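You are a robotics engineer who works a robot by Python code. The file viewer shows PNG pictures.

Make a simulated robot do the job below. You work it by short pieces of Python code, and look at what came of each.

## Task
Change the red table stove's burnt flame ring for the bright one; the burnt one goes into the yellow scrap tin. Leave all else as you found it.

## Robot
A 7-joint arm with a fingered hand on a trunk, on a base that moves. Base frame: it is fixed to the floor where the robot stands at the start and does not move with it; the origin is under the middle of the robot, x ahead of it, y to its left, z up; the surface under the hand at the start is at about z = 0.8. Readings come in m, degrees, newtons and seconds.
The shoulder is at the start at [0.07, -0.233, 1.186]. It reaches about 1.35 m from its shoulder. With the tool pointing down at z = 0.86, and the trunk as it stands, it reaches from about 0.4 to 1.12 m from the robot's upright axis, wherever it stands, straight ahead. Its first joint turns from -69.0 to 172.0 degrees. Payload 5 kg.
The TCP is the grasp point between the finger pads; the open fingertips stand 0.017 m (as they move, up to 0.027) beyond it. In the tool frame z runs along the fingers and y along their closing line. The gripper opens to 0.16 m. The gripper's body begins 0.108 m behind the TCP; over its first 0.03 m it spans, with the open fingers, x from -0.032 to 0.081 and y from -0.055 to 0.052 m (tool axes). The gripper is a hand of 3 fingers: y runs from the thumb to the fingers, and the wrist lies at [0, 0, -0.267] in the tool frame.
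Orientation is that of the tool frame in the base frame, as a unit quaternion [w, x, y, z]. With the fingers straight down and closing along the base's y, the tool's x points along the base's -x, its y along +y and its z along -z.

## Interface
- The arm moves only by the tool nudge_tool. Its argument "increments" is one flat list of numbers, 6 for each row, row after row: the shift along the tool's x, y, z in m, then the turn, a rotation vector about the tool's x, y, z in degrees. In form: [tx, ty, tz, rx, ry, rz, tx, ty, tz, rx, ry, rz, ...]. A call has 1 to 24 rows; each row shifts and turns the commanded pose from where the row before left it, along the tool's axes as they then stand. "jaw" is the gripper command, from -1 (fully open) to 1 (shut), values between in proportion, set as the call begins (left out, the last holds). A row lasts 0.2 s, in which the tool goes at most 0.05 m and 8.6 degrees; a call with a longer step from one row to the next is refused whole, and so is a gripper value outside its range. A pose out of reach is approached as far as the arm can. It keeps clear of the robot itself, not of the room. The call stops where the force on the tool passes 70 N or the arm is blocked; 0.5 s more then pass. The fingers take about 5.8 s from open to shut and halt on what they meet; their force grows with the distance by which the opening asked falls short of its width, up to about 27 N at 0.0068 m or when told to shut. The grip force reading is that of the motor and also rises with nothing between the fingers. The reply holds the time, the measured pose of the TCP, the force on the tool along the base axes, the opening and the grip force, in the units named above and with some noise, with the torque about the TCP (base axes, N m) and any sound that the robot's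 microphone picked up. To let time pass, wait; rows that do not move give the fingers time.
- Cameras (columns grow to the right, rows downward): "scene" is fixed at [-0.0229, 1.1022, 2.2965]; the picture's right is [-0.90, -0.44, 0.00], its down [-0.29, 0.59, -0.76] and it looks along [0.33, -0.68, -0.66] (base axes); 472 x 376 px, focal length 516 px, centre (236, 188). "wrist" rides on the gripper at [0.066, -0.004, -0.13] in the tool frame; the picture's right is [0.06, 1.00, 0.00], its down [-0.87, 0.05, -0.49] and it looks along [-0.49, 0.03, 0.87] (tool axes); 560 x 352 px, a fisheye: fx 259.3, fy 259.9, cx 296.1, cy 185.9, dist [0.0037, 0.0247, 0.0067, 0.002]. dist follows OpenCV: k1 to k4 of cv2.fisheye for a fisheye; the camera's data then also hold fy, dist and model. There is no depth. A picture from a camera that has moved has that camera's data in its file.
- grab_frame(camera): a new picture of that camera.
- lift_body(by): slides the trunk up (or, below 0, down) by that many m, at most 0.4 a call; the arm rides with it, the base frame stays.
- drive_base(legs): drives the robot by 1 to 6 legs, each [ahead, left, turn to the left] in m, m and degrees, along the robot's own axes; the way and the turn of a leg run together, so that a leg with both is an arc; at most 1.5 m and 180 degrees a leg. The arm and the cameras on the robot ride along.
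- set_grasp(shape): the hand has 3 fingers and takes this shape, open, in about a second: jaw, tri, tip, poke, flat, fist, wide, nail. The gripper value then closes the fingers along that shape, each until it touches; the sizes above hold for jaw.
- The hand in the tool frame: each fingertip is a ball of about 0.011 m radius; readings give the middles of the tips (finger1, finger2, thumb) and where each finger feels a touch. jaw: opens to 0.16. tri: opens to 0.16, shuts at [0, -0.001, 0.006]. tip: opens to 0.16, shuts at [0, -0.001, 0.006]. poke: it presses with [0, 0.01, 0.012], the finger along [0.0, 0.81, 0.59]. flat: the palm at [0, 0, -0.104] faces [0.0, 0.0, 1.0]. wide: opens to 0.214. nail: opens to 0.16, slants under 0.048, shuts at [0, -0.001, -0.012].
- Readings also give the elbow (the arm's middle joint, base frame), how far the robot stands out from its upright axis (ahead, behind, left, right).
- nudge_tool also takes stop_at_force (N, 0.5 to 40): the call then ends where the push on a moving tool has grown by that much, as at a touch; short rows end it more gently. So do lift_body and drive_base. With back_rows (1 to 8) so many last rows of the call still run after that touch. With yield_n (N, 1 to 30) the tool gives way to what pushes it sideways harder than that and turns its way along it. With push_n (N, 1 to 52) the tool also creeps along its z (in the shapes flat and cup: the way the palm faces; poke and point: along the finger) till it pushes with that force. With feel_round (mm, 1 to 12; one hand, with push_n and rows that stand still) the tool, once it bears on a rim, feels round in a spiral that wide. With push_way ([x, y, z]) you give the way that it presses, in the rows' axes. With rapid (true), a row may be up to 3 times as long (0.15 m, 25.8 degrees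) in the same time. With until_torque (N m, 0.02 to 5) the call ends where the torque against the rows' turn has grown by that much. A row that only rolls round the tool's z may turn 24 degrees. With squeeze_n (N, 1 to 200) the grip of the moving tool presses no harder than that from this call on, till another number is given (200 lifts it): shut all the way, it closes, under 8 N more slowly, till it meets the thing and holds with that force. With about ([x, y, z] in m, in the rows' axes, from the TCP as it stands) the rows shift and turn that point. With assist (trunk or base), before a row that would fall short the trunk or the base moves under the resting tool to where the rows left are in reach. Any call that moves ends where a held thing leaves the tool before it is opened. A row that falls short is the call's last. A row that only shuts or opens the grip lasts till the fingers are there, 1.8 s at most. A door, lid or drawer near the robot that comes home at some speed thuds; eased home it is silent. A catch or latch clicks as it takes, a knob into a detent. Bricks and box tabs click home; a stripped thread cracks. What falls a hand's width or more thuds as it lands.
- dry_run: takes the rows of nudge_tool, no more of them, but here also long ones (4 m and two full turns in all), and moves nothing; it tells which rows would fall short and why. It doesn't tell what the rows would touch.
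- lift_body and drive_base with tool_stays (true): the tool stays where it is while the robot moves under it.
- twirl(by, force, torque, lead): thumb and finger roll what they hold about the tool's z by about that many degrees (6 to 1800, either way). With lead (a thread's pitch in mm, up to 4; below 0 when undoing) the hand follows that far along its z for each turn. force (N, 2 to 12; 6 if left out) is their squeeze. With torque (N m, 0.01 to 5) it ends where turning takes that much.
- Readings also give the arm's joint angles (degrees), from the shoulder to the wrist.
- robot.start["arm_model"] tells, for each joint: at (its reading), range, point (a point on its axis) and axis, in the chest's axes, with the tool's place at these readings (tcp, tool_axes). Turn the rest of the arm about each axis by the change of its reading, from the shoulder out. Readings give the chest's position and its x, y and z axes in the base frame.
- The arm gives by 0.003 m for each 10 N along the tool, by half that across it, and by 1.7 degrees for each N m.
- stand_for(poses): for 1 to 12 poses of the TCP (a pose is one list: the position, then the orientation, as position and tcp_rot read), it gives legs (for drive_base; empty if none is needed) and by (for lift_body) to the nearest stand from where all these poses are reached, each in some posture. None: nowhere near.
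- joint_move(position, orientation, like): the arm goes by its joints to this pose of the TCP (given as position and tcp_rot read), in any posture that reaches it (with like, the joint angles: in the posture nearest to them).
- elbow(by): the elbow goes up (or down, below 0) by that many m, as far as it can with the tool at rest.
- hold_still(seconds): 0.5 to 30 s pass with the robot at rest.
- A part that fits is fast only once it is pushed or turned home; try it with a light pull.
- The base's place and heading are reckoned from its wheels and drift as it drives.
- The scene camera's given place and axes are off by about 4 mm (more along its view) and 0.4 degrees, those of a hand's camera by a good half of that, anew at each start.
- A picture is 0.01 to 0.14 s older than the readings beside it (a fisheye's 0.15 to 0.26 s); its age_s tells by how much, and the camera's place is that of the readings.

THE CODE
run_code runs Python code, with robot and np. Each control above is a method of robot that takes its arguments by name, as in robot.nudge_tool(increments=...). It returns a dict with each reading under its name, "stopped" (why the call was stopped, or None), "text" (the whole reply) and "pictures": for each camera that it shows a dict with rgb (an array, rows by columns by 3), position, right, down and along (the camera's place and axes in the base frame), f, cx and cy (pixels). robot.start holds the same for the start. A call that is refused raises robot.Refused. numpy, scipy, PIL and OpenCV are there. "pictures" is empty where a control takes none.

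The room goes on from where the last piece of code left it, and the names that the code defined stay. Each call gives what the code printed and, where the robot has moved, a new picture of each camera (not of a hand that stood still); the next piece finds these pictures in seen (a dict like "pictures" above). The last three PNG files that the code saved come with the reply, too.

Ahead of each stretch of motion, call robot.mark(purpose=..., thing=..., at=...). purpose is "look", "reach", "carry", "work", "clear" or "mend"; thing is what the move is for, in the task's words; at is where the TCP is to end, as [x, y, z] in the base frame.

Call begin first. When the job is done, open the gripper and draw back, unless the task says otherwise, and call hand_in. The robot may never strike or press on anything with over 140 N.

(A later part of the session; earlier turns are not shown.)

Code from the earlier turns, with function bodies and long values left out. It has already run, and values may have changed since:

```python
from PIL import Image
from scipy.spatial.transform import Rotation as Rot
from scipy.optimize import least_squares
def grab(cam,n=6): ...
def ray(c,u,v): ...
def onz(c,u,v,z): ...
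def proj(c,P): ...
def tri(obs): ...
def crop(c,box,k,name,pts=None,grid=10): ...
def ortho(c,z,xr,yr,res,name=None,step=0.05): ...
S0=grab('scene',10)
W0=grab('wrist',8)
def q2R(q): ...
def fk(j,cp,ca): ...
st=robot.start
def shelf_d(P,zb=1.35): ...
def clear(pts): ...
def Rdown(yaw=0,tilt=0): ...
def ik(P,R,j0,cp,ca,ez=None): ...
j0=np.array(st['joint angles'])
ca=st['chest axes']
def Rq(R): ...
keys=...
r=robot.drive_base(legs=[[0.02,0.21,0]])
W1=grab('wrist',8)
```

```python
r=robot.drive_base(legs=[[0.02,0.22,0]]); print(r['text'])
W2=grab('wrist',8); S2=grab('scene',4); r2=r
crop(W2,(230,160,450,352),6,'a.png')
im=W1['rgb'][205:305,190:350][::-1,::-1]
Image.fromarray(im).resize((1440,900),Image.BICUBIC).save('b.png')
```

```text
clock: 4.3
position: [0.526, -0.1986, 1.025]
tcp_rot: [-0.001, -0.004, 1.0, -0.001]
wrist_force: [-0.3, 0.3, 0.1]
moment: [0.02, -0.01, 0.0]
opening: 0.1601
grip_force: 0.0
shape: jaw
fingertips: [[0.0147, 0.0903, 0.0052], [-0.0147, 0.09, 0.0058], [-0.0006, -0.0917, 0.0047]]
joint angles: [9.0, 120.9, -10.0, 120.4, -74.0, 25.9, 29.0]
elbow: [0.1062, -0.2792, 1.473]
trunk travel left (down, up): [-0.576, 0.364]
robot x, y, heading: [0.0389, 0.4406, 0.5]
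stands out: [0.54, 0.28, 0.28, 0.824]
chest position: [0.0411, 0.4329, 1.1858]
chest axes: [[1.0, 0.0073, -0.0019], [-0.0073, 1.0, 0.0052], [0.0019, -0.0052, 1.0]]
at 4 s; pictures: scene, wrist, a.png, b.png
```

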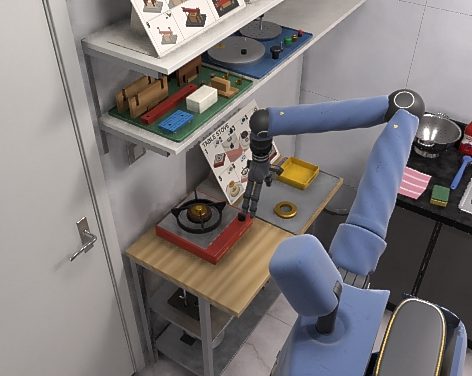

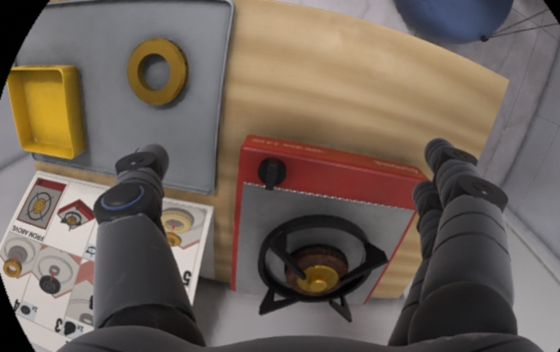

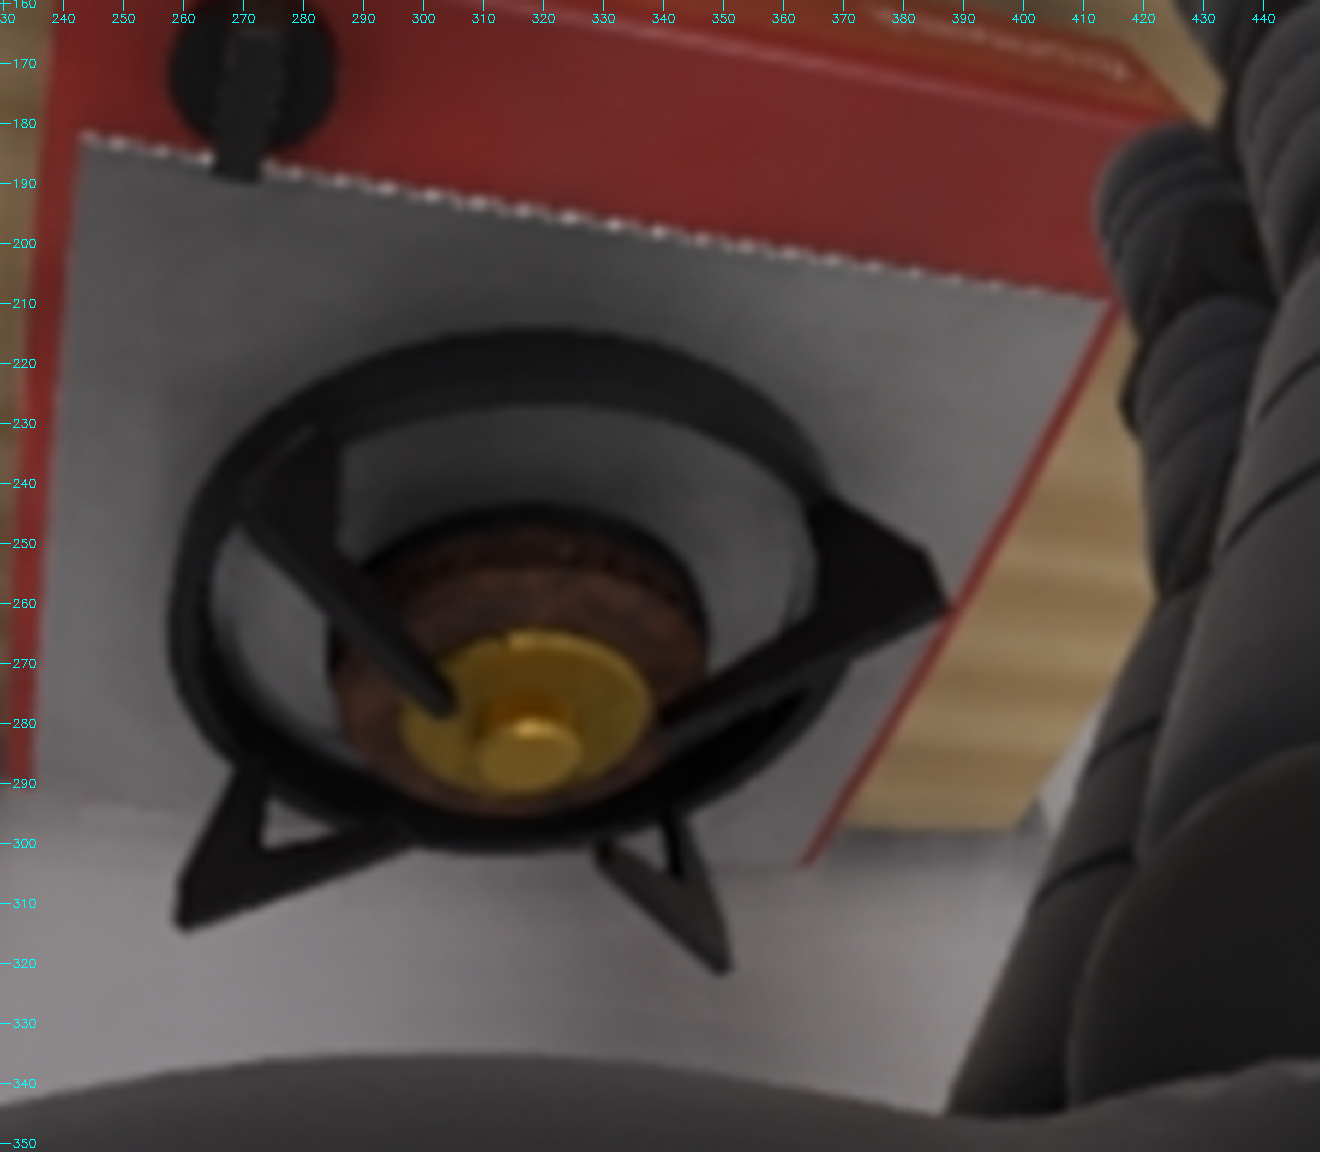

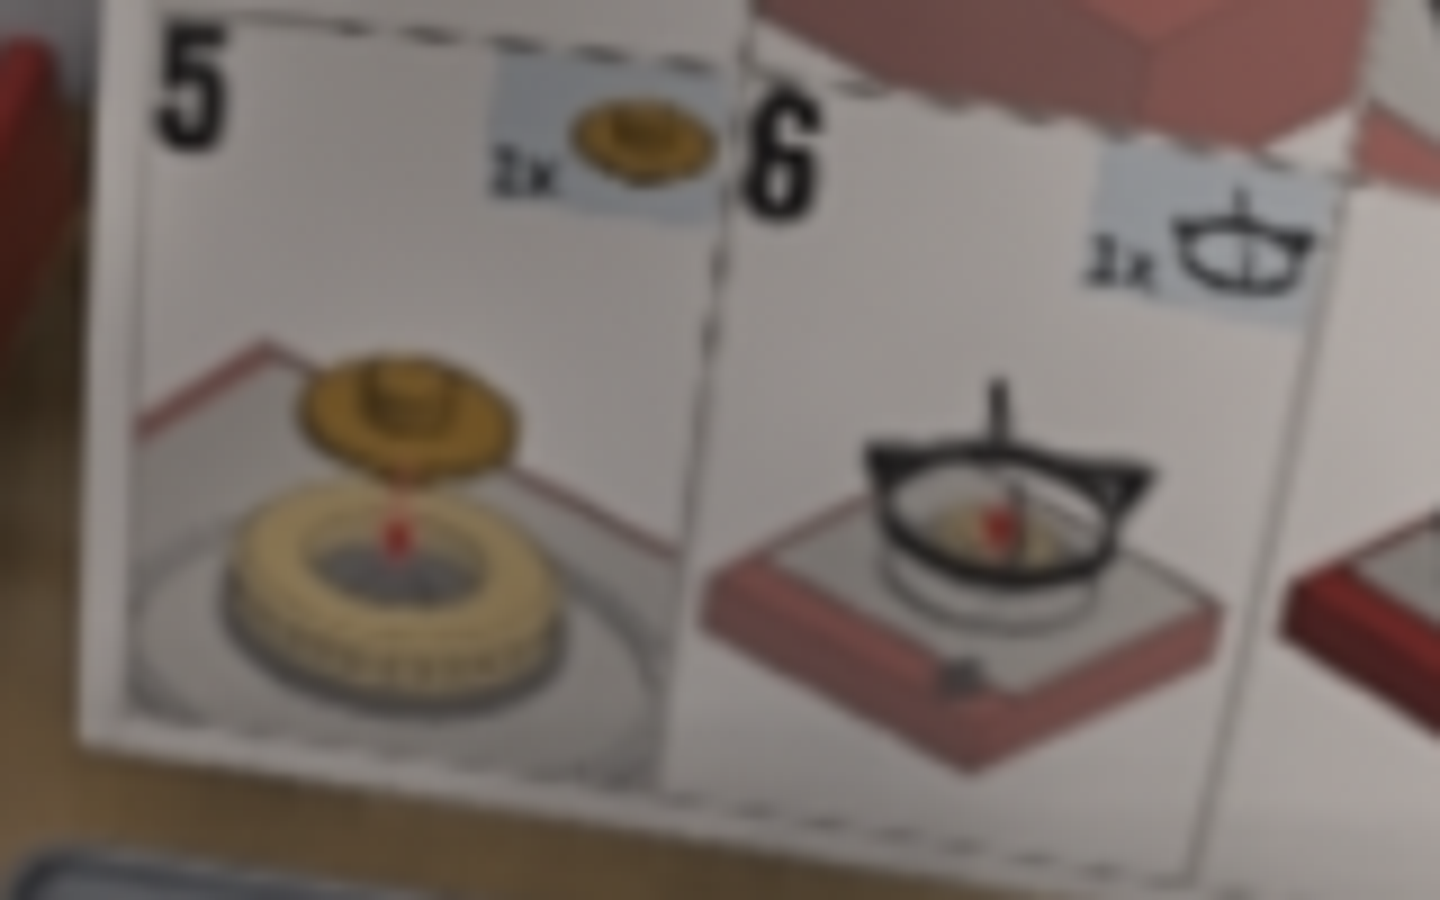

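```python
for n,a,b in [('knob top',(198.3,206.8),(317.5,286)),('pr NL out',(202.3,221.5),(386.5,261)),('pr NL in',(199.8,211),(339,281.5)),('pr NR out',(225,201.3),(270.5,244)),('pr NR in',(207.5,204),(304.5,278)),('pr FR out',(194.6,187.8),(260,314)),('pr FL out',(171,208.8),(350,321.5)),('pr FL in',(188.5,206.8),(329.5,302)),('plate NL',(205,249),(414,209.5)),('plate FL',(156.8,224.5),(362.5,303.5)),('plate FR',(195,189.5),(235.5,292)),('ring',(285.6,207.8),(153.5,72))]:
    print(n,tri([(S0,*a),(W2,*b)]))
crop(W2,(100,0,300,200),6,'a.png')
crop(W1,(260,10,420,220),6,'b.png')
g=dict(W2); g['rgb']=(255*(W2['rgb']/255.)**0.5).astype(np.uint8)
crop(g,(250,205,395,330),9,'c.png')
```

```text
knob top (array([ 0.7519, -0.1532,  0.9225]), [array([0.3, 0.7]), array([-0.8,  1.9])])
pr NL out (array([ 0.6875, -0.074 ,  0.9378]), [array([0.9, 1.2]), array([-1.3,  4.3])])
pr NL in (array([ 0.7302, -0.1271,  0.9315]), [array([0.4, 0.6]), array([-0.8,  1.9])])
pr NR out (array([ 0.6684, -0.2194,  0.9303]), [array([0.4, 0.7]), array([-1. ,  2.6])])
pr NR in (array([ 0.7225, -0.1743,  0.9325]), [array([0.3, 0.5]), array([-0.7,  1.6])])
pr FR out (array([ 0.8149, -0.2349,  0.9336]), [array([0.1, 0.5]), array([-0.7,  1.1])])
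pr FL out (array([ 0.8359, -0.0888,  0.9318]), [array([0.3, 0.7]), array([-0.7,  1.5])])
pr FL in (array([ 0.7831, -0.1315,  0.9281]), [array([0.3, 0.6]), array([-0.8,  1.7])])
plate NL (array([ 0.6506, -0.0173,  0.8656]), [array([0.3, 0.3]), array([-0.2,  1.1])])
plate FL (array([ 0.8791, -0.0446,  0.866 ]), [array([0.4, 0.9]), array([-0.7,  1.8])])
plate FR (array([ 0.8457, -0.2865,  0.872 ]), [array([0.1, 0.5]), array([-0.7,  1. ])])
ring (array([ 0.4802, -0.3907,  0.8317]), [array([-0.6,  0.1]), array([-1.2, -1.6])])
at 4 s; pictures: a.png, b.png, c.png
```

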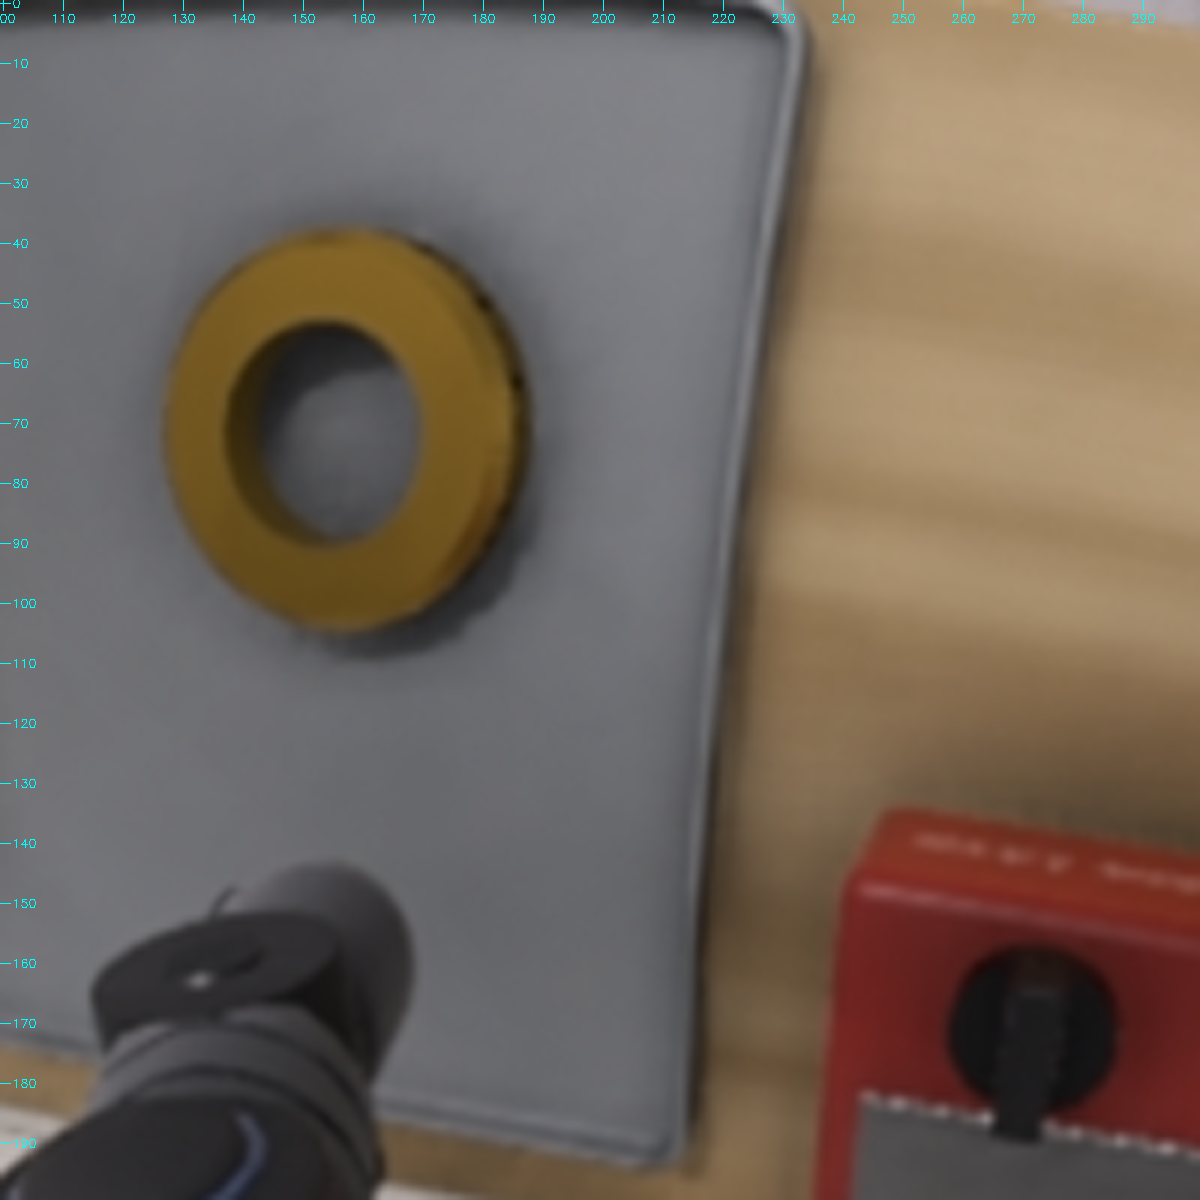

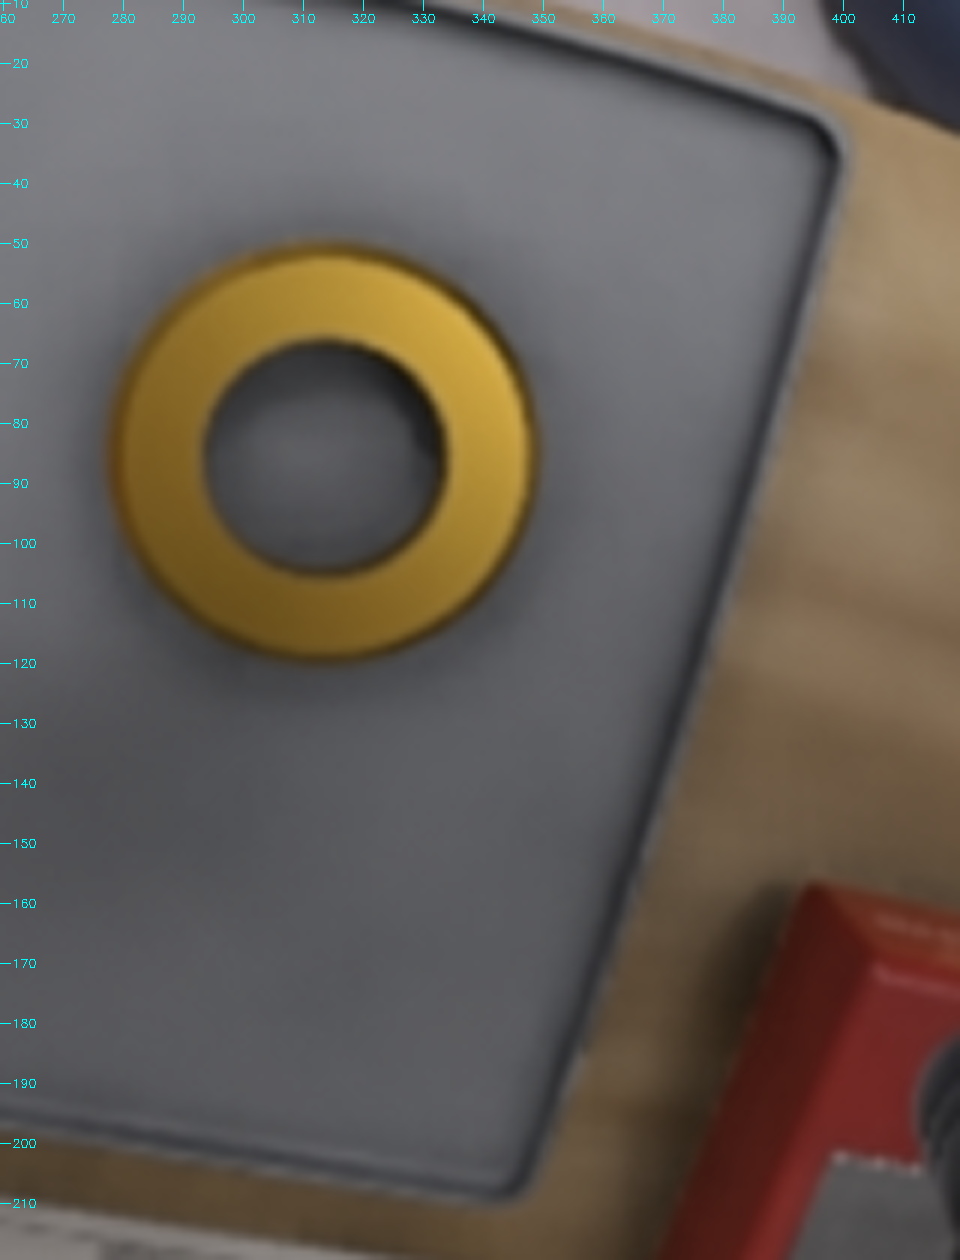

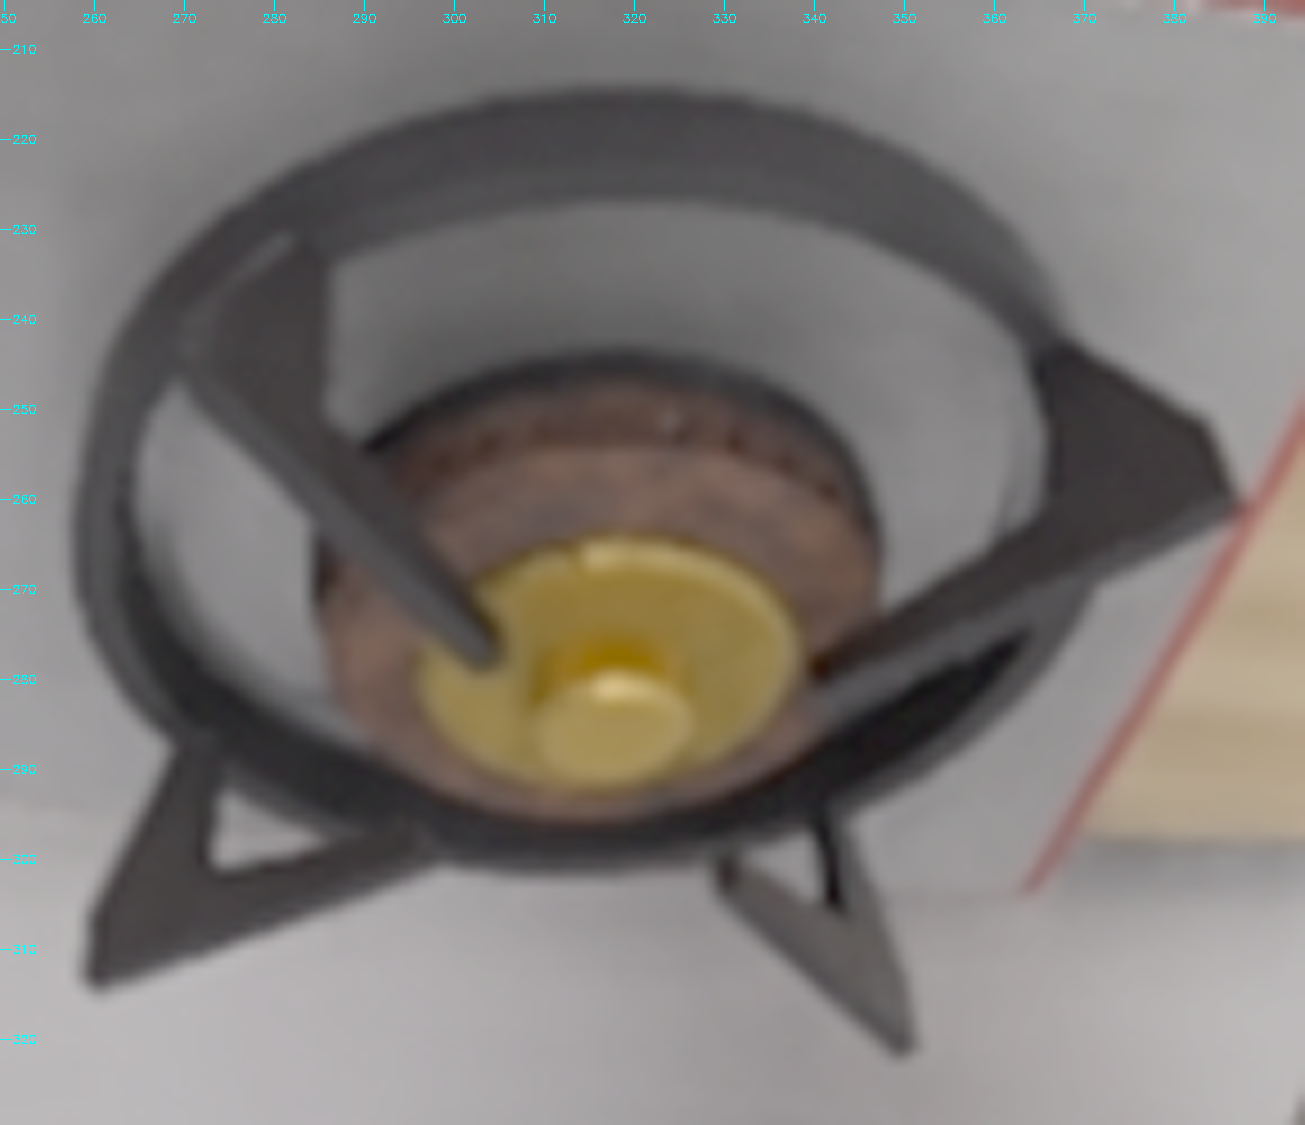

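```python
def simpath(j,cp,ca,way,verbose=True):
    j=np.array(j,float); pts,T=fk(j,cp,ca); P0=pts[-1]; Ra=Rot.from_matrix(T)
    for n,P,yw,tl in way:
        P=np.array(P); Rb=Rdown(yw,tl); N=max(1,int(np.linalg.norm(P-P0)/0.04)); mc=9; me=0
        for i in range(1,N+1):
            s=i/N; j,e=ik(P0+(P-P0)*s,Ra*Rot.from_rotvec((Ra.inv()*Rb).as_rotvec()*s),j,cp,ca)
            pts,T=fk(j,cp,ca); mc=min(mc,min(clear(pts).values())); me=max(me,e)
        if verbose: print('  ',n,j.round(0),round(me,1),pts[3].round(2),pts[4].round(2),mc)
        P0=P;Ra=Rb
    return j
way=[('pre',[0.58,-0.135,0.92],-7,0),('over',[0.752,-0.154,0.905],-7,0),('stove',[0.752,-0.154,0.86],-7,0),('up',[0.752,-0.154,0.93],-7,0),('park up',[0.51,-0.05,0.92],-7,0),('park',[0.51,-0.05,0.81],-7,0),('park up',[0.51,-0.05,0.92],-7,0),('up',[0.752,-0.154,0.93],-7,0),('out',[0.58,-0.3,0.92],-20,0),('tin up',[0.522,-0.63,0.89],-52,0),('tin',[0.522,-0.63,0.82],-52,0),('tin up',[0.522,-0.63,0.89],-52,0),('ring',[0.478,-0.395,0.82],-7,0),('out',[0.5,-0.35,0.92],-7,0),('up',[0.752,-0.154,0.93],-7,0)]
for dz in [0,-0.1]:
    print(dz); simpath(r2['joint angles'],np.array(r2['chest position'])+[0,0,dz],r2['chest axes'],way)
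```

```text
0
   pre [-13. 118.   2. 121. -65.  17.  46.] 0.0 [ 0.21 -0.29  1.44] [ 0.56 -0.11  1.28] 0.048
   over [-37. 130.  15.  99. -56.  26.  43.] 0.0 [ 0.36 -0.22  1.46] [ 0.73 -0.12  1.26] -0.014
   stove [-41. 129.  15.  99. -53.  23.  44.] 0.0 [ 0.38 -0.22  1.43] [ 0.73 -0.12  1.21] 0.013
   up [-35. 130.  14.  99. -57.  27.  43.] 0.0 [ 0.36 -0.21  1.47] [ 0.73 -0.12  1.28] -0.028
   park up [ -9. 118.   2. 135. -65.  14.  59.] 0.0 [ 0.19 -0.29  1.44] [ 0.49 -0.04  1.28] -0.013
   park [-24. 115.   4. 134. -59.   2.  58.] 0.0 [ 0.24 -0.3   1.39] [ 0.51 -0.05  1.17] 0.14
   park up [ -9. 118.   2. 135. -65.  14.  59.] 0.0 [ 0.19 -0.29  1.44] [ 0.49 -0.04  1.28] 0.118
   up [-35. 131.  13.  99. -56.  28.  43.] 0.0 [ 0.36 -0.21  1.47] [ 0.73 -0.12  1.28] -0.029
   out [ -6. 118. -14. 106. -63.  22.  39.] 0.0 [ 0.18 -0.29  1.44] [ 0.57 -0.27  1.27] -0.015
   tin up [-24. 113. -17.  60. -62.  38.  34.] 0.0 [ 0.23 -0.31  1.36] [ 0.54 -0.57  1.23] 0.044
   tin [-30. 110. -13.  60. -58.  36.  37.] 0.0 [ 0.24 -0.32  1.33] [ 0.54 -0.58  1.16] 0.137
   tin up [-24. 113. -17.  60. -62.  38.  34.] 0.0 [ 0.23 -0.31  1.36] [ 0.54 -0.57  1.23] 0.077
   ring [  2. 118. -39. 104. -48.  19.  18.] 0.0 [ 0.14 -0.3   1.43] [ 0.47 -0.36  1.18] 0.09
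   out [  4. 124. -33. 108. -53.  25.  22.] 0.0 [ 0.13 -0.27  1.49] [ 0.49 -0.31  1.27] 0.094
   up [-34. 135.   8. 100. -50.  30.  46.] 0.0 [ 0.36 -0.19  1.5 ] [ 0.72 -0.12  1.28] -0.034
-0.1
   pre [ -5. 123.   2. 120. -69.  26.  44.] 0.0 [ 0.18 -0.26  1.39] [ 0.55 -0.1   1.27] 0.064
   over [-29. 133.  13.  98. -61.  33.  41.] 0.0 [ 0.34 -0.2   1.41] [ 0.72 -0.11  1.25] 0.009
   stove [-33. 131.  13.  99. -58.  29.  42.] 0.0 [ 0.35 -0.21  1.39] [ 0.73 -0.12  1.21] 0.039
   up [-28. 134.  13.  97. -62.  34.  40.] 0.0 [ 0.33 -0.19  1.42] [ 0.72 -0.11  1.27] -0.009
   park up [  1. 122.   4. 134. -69.  26.  57.] 0.0 [ 0.15 -0.27  1.39] [ 0.48 -0.02  1.27] 0.006
   park [-10. 117.   3. 135. -65.  13.  59.] 0.0 [ 0.19 -0.29  1.33] [ 0.49 -0.04  1.17] 0.155
   park up [  1. 122.   5. 134. -70.  26.  57.] 0.0 [ 0.15 -0.27  1.39] [ 0.48 -0.02  1.27] 0.134
   up [-28. 134.  12.  98. -61.  35.  40.] 0.0 [ 0.33 -0.19  1.42] [ 0.72 -0.11  1.27] -0.009
   out [ -1. 123. -12. 104. -69.  29.  37.] 0.0 [ 0.16 -0.27  1.39] [ 0.57 -0.26  1.27] 0.003
   tin up [-20. 118. -19.  58. -68.  44.  29.] 0.0 [ 0.24 -0.29  1.31] [ 0.55 -0.57  1.22] 0.049
   tin [-22. 114. -17.  60. -65.  39.  32.] 0.0 [ 0.23 -0.31  1.28] [ 0.54 -0.57  1.16] 0.144
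   tin up [-20. 118. -19.  58. -68.  44.  29.] 0.0 [ 0.24 -0.29  1.31] [ 0.55 -0.57  1.22] 0.081
   ring [  9. 122. -37. 104. -57.  25.  16.] 0.0 [ 0.1  -0.28  1.37] [ 0.47 -0.36  1.17] 0.092
   out [  9. 128. -29. 106. -62.  31.  19.] 0.0 [ 0.1  -0.25  1.42] [ 0.49 -0.3   1.27] 0.097
   up [-27. 137.   8.  98. -56.  37.  42.] 0.0 [ 0.33 -0.17  1.44] [ 0.72 -0.11  1.27] -0.012
at 4 s; pictures: none, as the robot has not moved
```

```python
robot.mark(purpose="reach",thing="pan support of the red table stove",at=[0.752,-0.154,0.865])
r=robot.set_grasp(shape='wide')
r=robot.lift_body(by=-0.1); print(r['text'])
W3=grab('wrist',8); S3=grab('scene',4); r3=r
def gam(c,g=0.6):
    d=dict(c); d['rgb']=(255*(c['rgb']/255.)**g).astype(np.uint8); return d
crop(gam(W3),(0,0,560,352),3,'a.png',grid=20)
```

```text
clock: 7.0
position: [0.5253, -0.1982, 0.925]
tcp_rot: [-0.001, -0.004, 1.0, 0.0]
wrist_force: [0.8, -0.5, 0.3]
moment: [0.0, -0.03, 0.0]
opening: 0.2139
grip_force: 0.1
shape: wide
fingertips: [[0.0149, 0.1191, -0.0122], [-0.0144, 0.1191, -0.0103], [-0.0002, -0.1182, -0.0149]]
joint angles: [9.0, 120.9, -10.0, 120.5, -73.9, 26.0, 29.0]
elbow: [0.1069, -0.2802, 1.3699]
trunk travel left (down, up): [-0.476, 0.464]
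robot x, y, heading: [0.0389, 0.4402, 0.5]
stands out: [0.54, 0.28, 0.28, 0.824]
chest position: [0.0411, 0.4311, 1.0862]
chest axes: [[1.0, 0.0071, -0.0017], [-0.0071, 1.0, 0.0057], [0.0018, -0.0057, 1.0]]
at 7 s; pictures: scene, wrist, a.png
```

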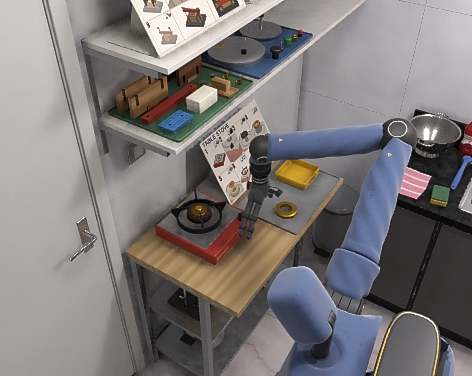

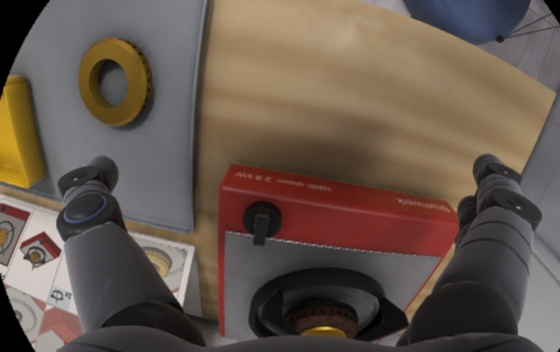

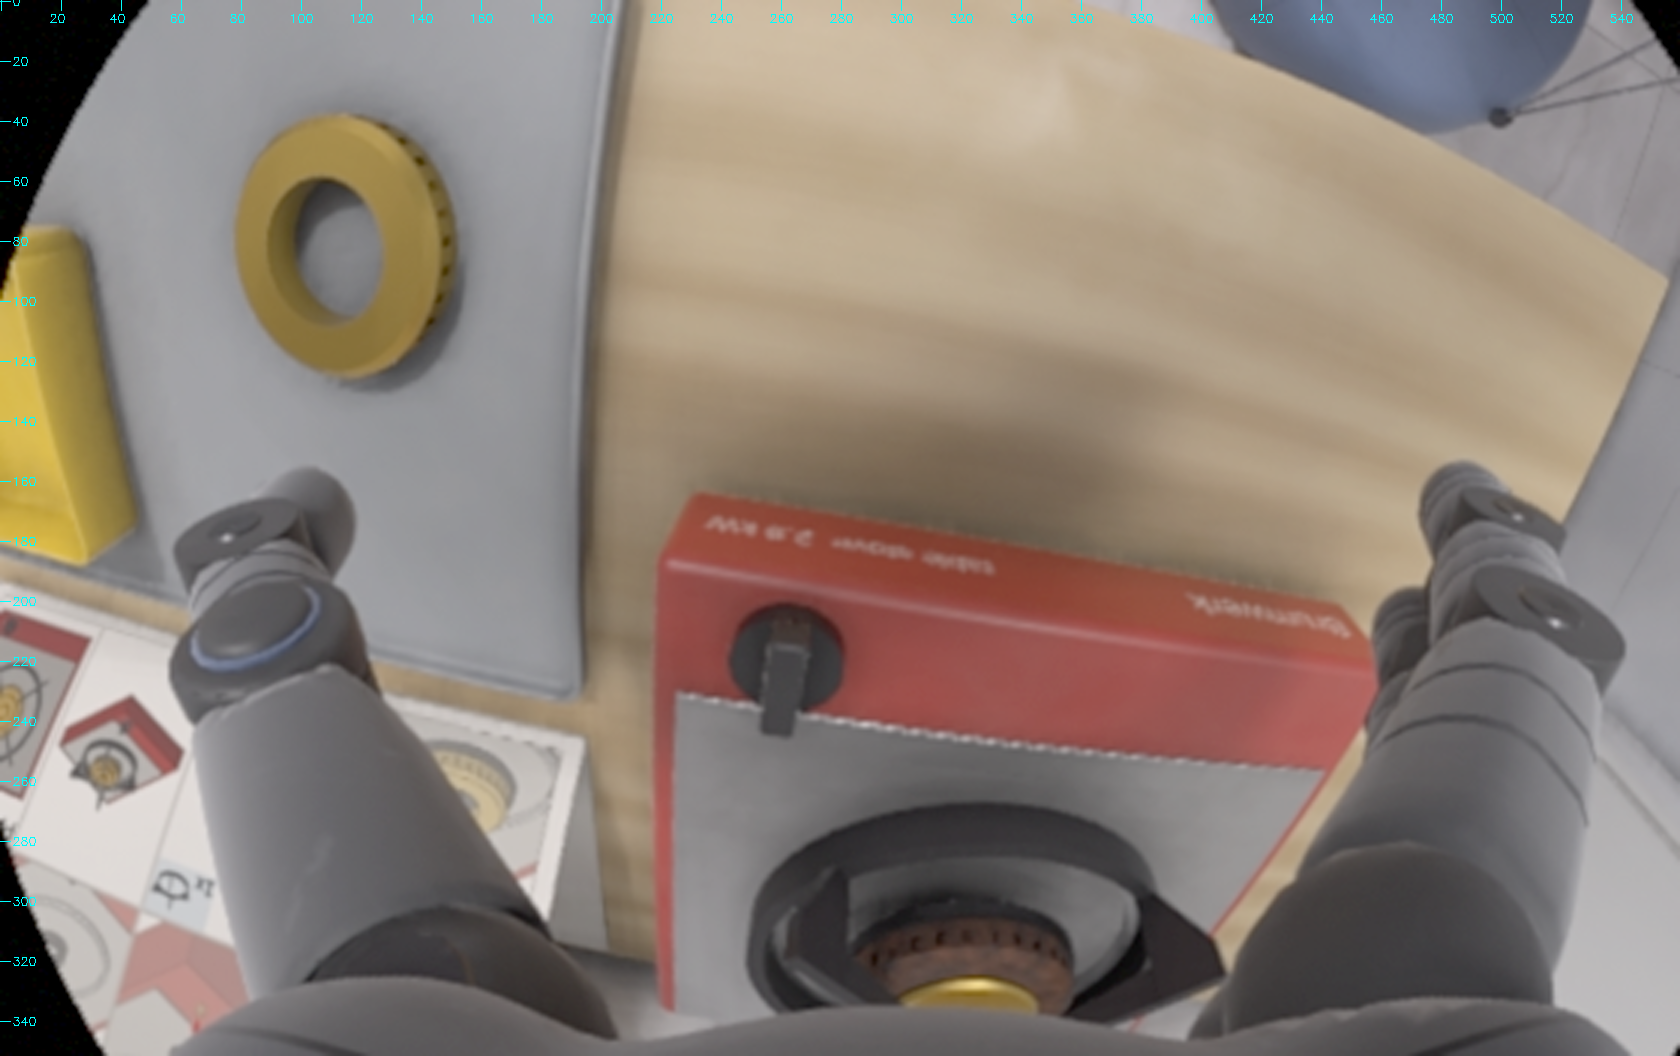

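```python
def state(n=4):
    rs=[robot.grab_frame(camera='wrist') for i in range(n)]
    return rs
t=robot.grab_frame(camera='wrist'); print(t.keys())
LAST=r3
def pose():
    t=[robot.grab_frame(camera='wrist') for i in range(4)]
    if 'position' in t[0]:
        return np.mean([a['position'] for a in t],0), Rot.concatenate([q2R(a['tcp_rot']) for a in t]).mean()
    return np.array(LAST['position']), q2R(LAST['tcp_rot'])
def plan(way,step=0.03,dstep=6,blend=0.02,start=None,ease=True):
    P0,Ra=start if start is not None else pose()
    Ps=[P0]; Vs=[np.zeros(3)]
    for P,R in way:
        Ps.append(np.array(P,float)); Vs.append((Ra.inv()*R).as_rotvec(degrees=True) if R is not None else Vs[-1])
    k=step/dstep
    X=np.c_[np.array(Ps),np.array(Vs)*k]
    pts=[X[0]]
    for i in range(1,len(X)-1):
        a=X[i-1]-X[i]; b=X[i+1]-X[i]; la=np.linalg.norm(a); lb=np.linalg.norm(b)
        d=min(blend,la*0.45,lb*0.45)
        for s in np.linspace(0,1,9): pts.append(X[i]+a/la*d*(1-s)**2+b/lb*d*s**2)
    pts.append(X[-1]); pts=np.array(pts)
    L=np.r_[0,np.cumsum(np.linalg.norm(np.diff(pts,axis=0),axis=1))]
    n=max(1,int(np.ceil(L[-1]/step)))
    w=np.ones(n)
    if ease and n>=2: w=np.r_[0.5,np.ones(n-1),0.5]
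    s=np.r_[0,np.cumsum(w)]/w.sum()*L[-1]
    Y=np.stack([np.interp(s,L,pts[:,i]) for i in range(6)],1)
    rows=[]
    for a,b in zip(Y[:-1],Y[1:]):
        R1=Ra*Rot.from_rotvec(a[3:]/k,degrees=True); R2=Ra*Rot.from_rotvec(b[3:]/k,degrees=True)
        rows.append([*R1.inv().apply(b[:3]-a[:3]),*(R1.inv()*R2).as_rotvec(degrees=True)])
    return np.array(rows)
def show(r):
    print('\n'.join(l for l in r['text'].split('\n') if not l.startswith(('stands out','chest axes','trunk travel'))))
    pts,T=fk(r['joint angles'],r['chest position'],r['chest axes']); print('shelf',clear(pts),'stopped',r['stopped'])
def go(way,step=0.03,dstep=6,blend=0.02,tail=0,quiet=False,**kw):
    global LAST
    rows=plan(way,step,dstep,blend)
    if tail: rows=np.r_[rows,np.zeros((tail,6))]
    assert len(rows)<=24,len(rows)
    r=robot.nudge_tool(increments=[float(x) for x in rows.ravel()],**kw); LAST=r
    if not quiet or r['stopped']: show(r)
    return r
r=go([([0.63,-0.139,0.92],Rdown(-7))])
W4=grab('wrist',8); S4=grab('scene',4); r4=r
crop(gam(W4),(180,100,460,340),5,'a.png',grid=10)
```

```text
dict_keys(['stopped', 'text', 'taken', 'pictures'])
clock: 9.4
position: [0.6296, -0.1388, 0.9209]
tcp_rot: [0.0, 0.059, 0.998, 0.001]
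wrist_force: [0.1, 0.8, -0.2]
moment: [0.01, 0.0, -0.02]
opening: 0.2139
grip_force: 0.0
shape: wide
fingertips: [[0.0149, 0.1191, -0.0122], [-0.0144, 0.1191, -0.0103], [-0.0002, -0.1182, -0.0149]]
joint angles: [-12.0, 127.0, 5.8, 115.0, -65.4, 28.4, 44.6]
elbow: [0.2205, -0.2429, 1.4143]
joints allow a turn about the tool's z of: [130.0, -220.0]
robot x, y, heading: [0.0389, 0.4402, 0.5]
chest position: [0.0414, 0.4319, 1.0868]
shelf {'elb': 0.333, 'fore': 0.034, 'ball': 0.034} stopped None
at 9 s; pictures: scene, wrist, a.png
```

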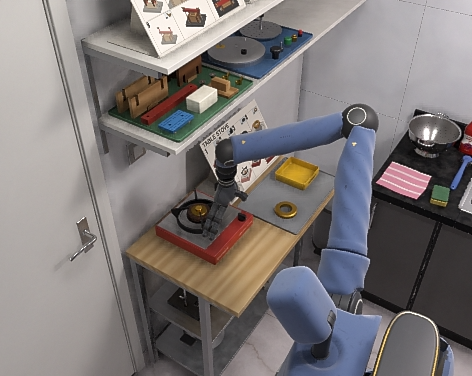

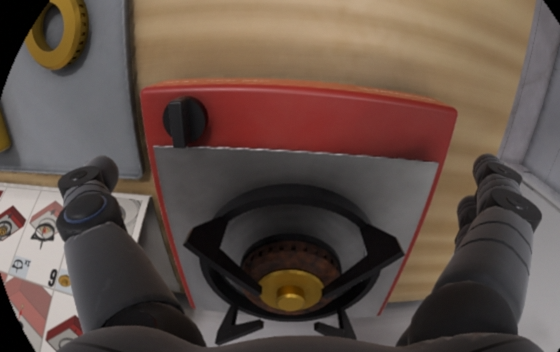

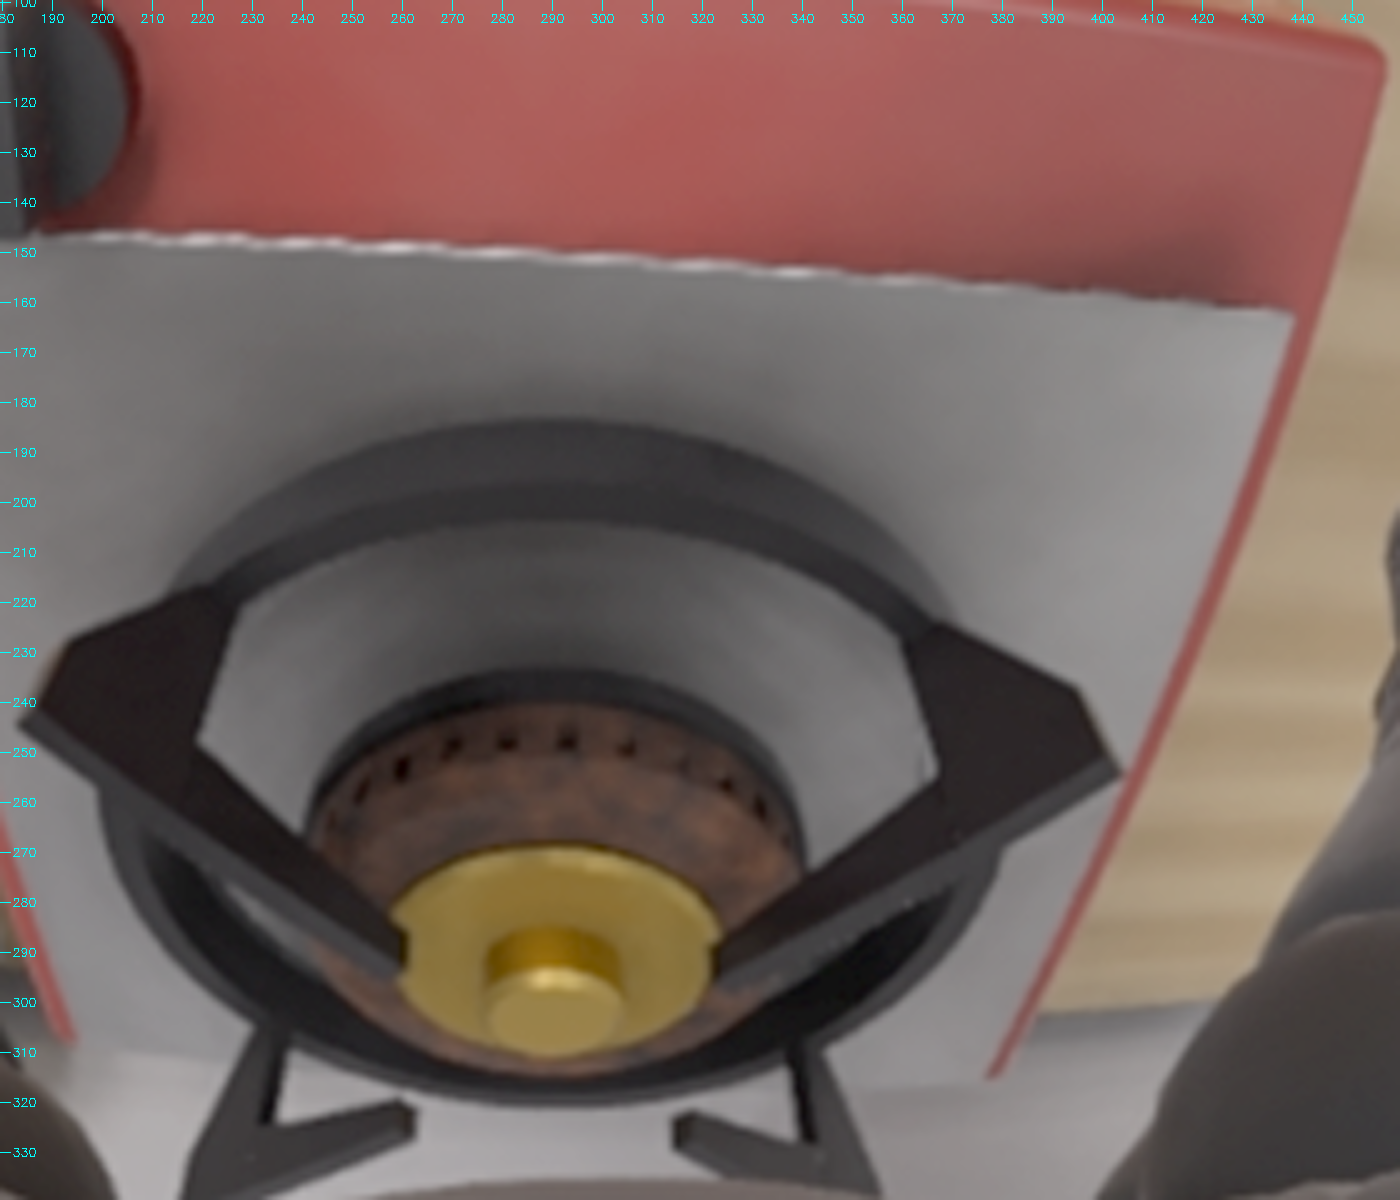

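```python
for n,o in [('plate NL',[(W2,414,209.5),(W3,440.5,256.3),(W4,438.8,162.5)]),('plate NR',[(W2,243,182),(W3,225,230.5),(W4,154,146.5)]),('plate FL',[(W2,362.5,303.5),(W4,376.3,315.3)]),('plate FR',[(W2,235.5,292),(W4,195,308),(W3,224.5,336.5)]),('knob',[(W2,317.8,285.7),(W4,290.3,302.3)]),('NL out',[(W2,387,261.3),(W3,408.5,324.5),(W4,404,254.3)]),('NL o2',[(W2,383.5,251.3),(W3,403.5,312),(W4,395.3,237)]),('NR out',[(W2,270.5,244.5),(W4,183.5,245)]),('NR in',[(W2,304,278.3),(W4,260,294)]),('NL in',[(W2,340,282),(W4,323.5,297)]),('ring',[(W2,153.3,71.6),(W3,108,83)])]:
    print(n,tri(o))
def circ(cx,cy,z,r,n=90,a0=0,a1=360):
    a=np.radians(np.linspace(a0,a1,n)); return np.c_[cx+r*np.cos(a),cy+r*np.sin(a),np.full(n,z)]
def cres(c,cx,cy,z,r,uv):
    out=[]
    for u,v in uv:
        P=onz(c,u,v,z); a=np.arctan2(P[1]-cy,P[0]-cx)
        q=proj(c,circ(cx,cy,z,r,41,np.degrees(a)-10,np.degrees(a)+10))
        i=np.clip(np.argmin(np.linalg.norm(q-[u,v],axis=1)),1,39); t=q[i+1]-q[i-1]; t/=np.linalg.norm(t)
        d=np.array([u,v])-q[i]; out.append(t[0]*d[1]-t[1]*d[0])
    return out
obs={'sup_bot':[(W4,[(292,183),(250,190),(230,200.5),(214,216),(330,190),(350,201.5),(369,222)]),(W2,[(320,214),(290,220.5),(270,234),(345,218.5),(360,229),(367,240)]),(W3,[(328,267),(290,273),(265,286),(365,276),(380,289)])],
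'sup_top_in':[(W4,[(292,203.3),(260,207.5),(232,219),(325,209),(355,224)]),(W2,[(320,226.8),(290,232),(345,231),(360,239.5)]),(W3,[(328,285),(290,290),(365,293.5)])],
'sup_top_out':[(W4,[(292,195.5),(250,202.5),(335,205),(290,321),(199.5,262),(208,283),(225,301),(379,273),(368,291),(350,306)]),(W2,[(312,301.7),(257.7,265),(261,277),(268,286),(370,273),(360,285.5),(348,293.5)])],
'cap':[(W4,[(291,268.3),(270,273),(310,273.5),(259,282),(322,284),(260,297),(320,299)]),(W2,[(319,264.3),(305,268),(331,267),(338.3,277),(296,280)])],
'knob':[(W4,[(290.3,310.5),(276.5,301),(304,302),(290.5,293.3)]),(W2,[(317,291.7),(309,286),(326.5,285),(318,279.3)])],
'ringbot':[(W4,[(291,240),(265,244),(318,246)]),(W2,[(319,247.3),(300,252),(336,252)]),(W3,[(324,305),(300,309.5),(345,309)])],
'burner':[(W4,[(291,233),(265,238.5),(318,240),(248,251),(333,253)]),(W2,[(319,243),(300,247.5),(336,248),(343,254)]),(W3,[(324,297),(300,302),(345,302)])]}
names=list(obs)
def f(x):
    e=[]
    for i,n in enumerate(names):
        for c,uv in obs[n]: e+=cres(c,x[0],x[1],x[2+2*i],x[3+2*i],uv)
    return e
x0=[0.752,-0.154,0.86,0.088,0.88,0.08,0.88,0.088,0.905,0.03,0.92,0.012,0.885,0.045,0.875,0.047]
s=least_squares(f,x0,x_scale=0.01,diff_step=1e-4); print(s.x[:2],np.std(s.fun))
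for i,n in enumerate(names): print(n,s.x[2+2*i:4+2*i])
PP=np.concatenate([circ(s.x[0],s.x[1],s.x[2+2*i],s.x[3+2*i]) for i in range(len(names))])
crop(gam(W4),(170,160,420,340),6,'a.png',pts=PP)
crop(gam(W2),(250,205,395,330),9,'b.png',pts=PP)
crop(gam(S4),(160,110,290,260),8,'c.png')
```

```text
plate NL (array([ 0.6553, -0.012 ,  0.857 ]), [array([-0.1,  0.5]), array([ 1.1, -0.5]), array([-1.3,  0.1])])
plate NR (array([ 0.6243, -0.2615,  0.8592]), [array([-0.3,  0.2]), array([ 0.5, -0.2]), array([-0.2, -0.1])])
plate FL (array([ 0.8754, -0.0436,  0.8645]), [array([0.1, 0. ]), array([-0.1, -0.1])])
plate FR (array([ 0.8549, -0.2898,  0.8599]), [array([-0.9, -1.3]), array([0.9, 0.4]), array([0.4, 1.1])])
knob (array([ 0.7539, -0.151 ,  0.9168]), [array([-0., -0.]), array([0., 0.])])
NL out (array([ 0.6994, -0.0626,  0.92  ]), [array([0.2, 0.4]), array([ 0.5, -0.2]), array([-1. , -0.4])])
NL o2 (array([ 0.6939, -0.0662,  0.906 ]), [array([-0.2,  0.5]), array([ 0.9, -0.4]), array([-0.9, -0.1])])
NR out (array([ 0.6719, -0.2186,  0.9263]), [array([-0.2,  2. ]), array([ 0.1, -3.5])])
NR in (array([ 0.729 , -0.1732,  0.9251]), [array([0.1, 0.3]), array([-0.1, -0.5])])
NL in (array([ 0.7328, -0.1234,  0.9273]), [array([0.1, 0.3]), array([-0.3, -0.5])])
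ring (array([ 0.4831, -0.3968,  0.8186]), [array([0. , 0.2]), array([-0.1, -0.3])])
[ 0.7537 -0.1515] 0.6781493021728349
sup_bot [0.862  0.0874]
sup_top_in [0.882  0.0809]
sup_top_out [0.8838 0.0885]
cap [0.9042 0.0304]
knob [0.9169 0.0125]
ringbot [0.8816 0.0431]
burner [0.8728 0.0442]
at 9 s; pictures: a.png, b.png, c.png
```

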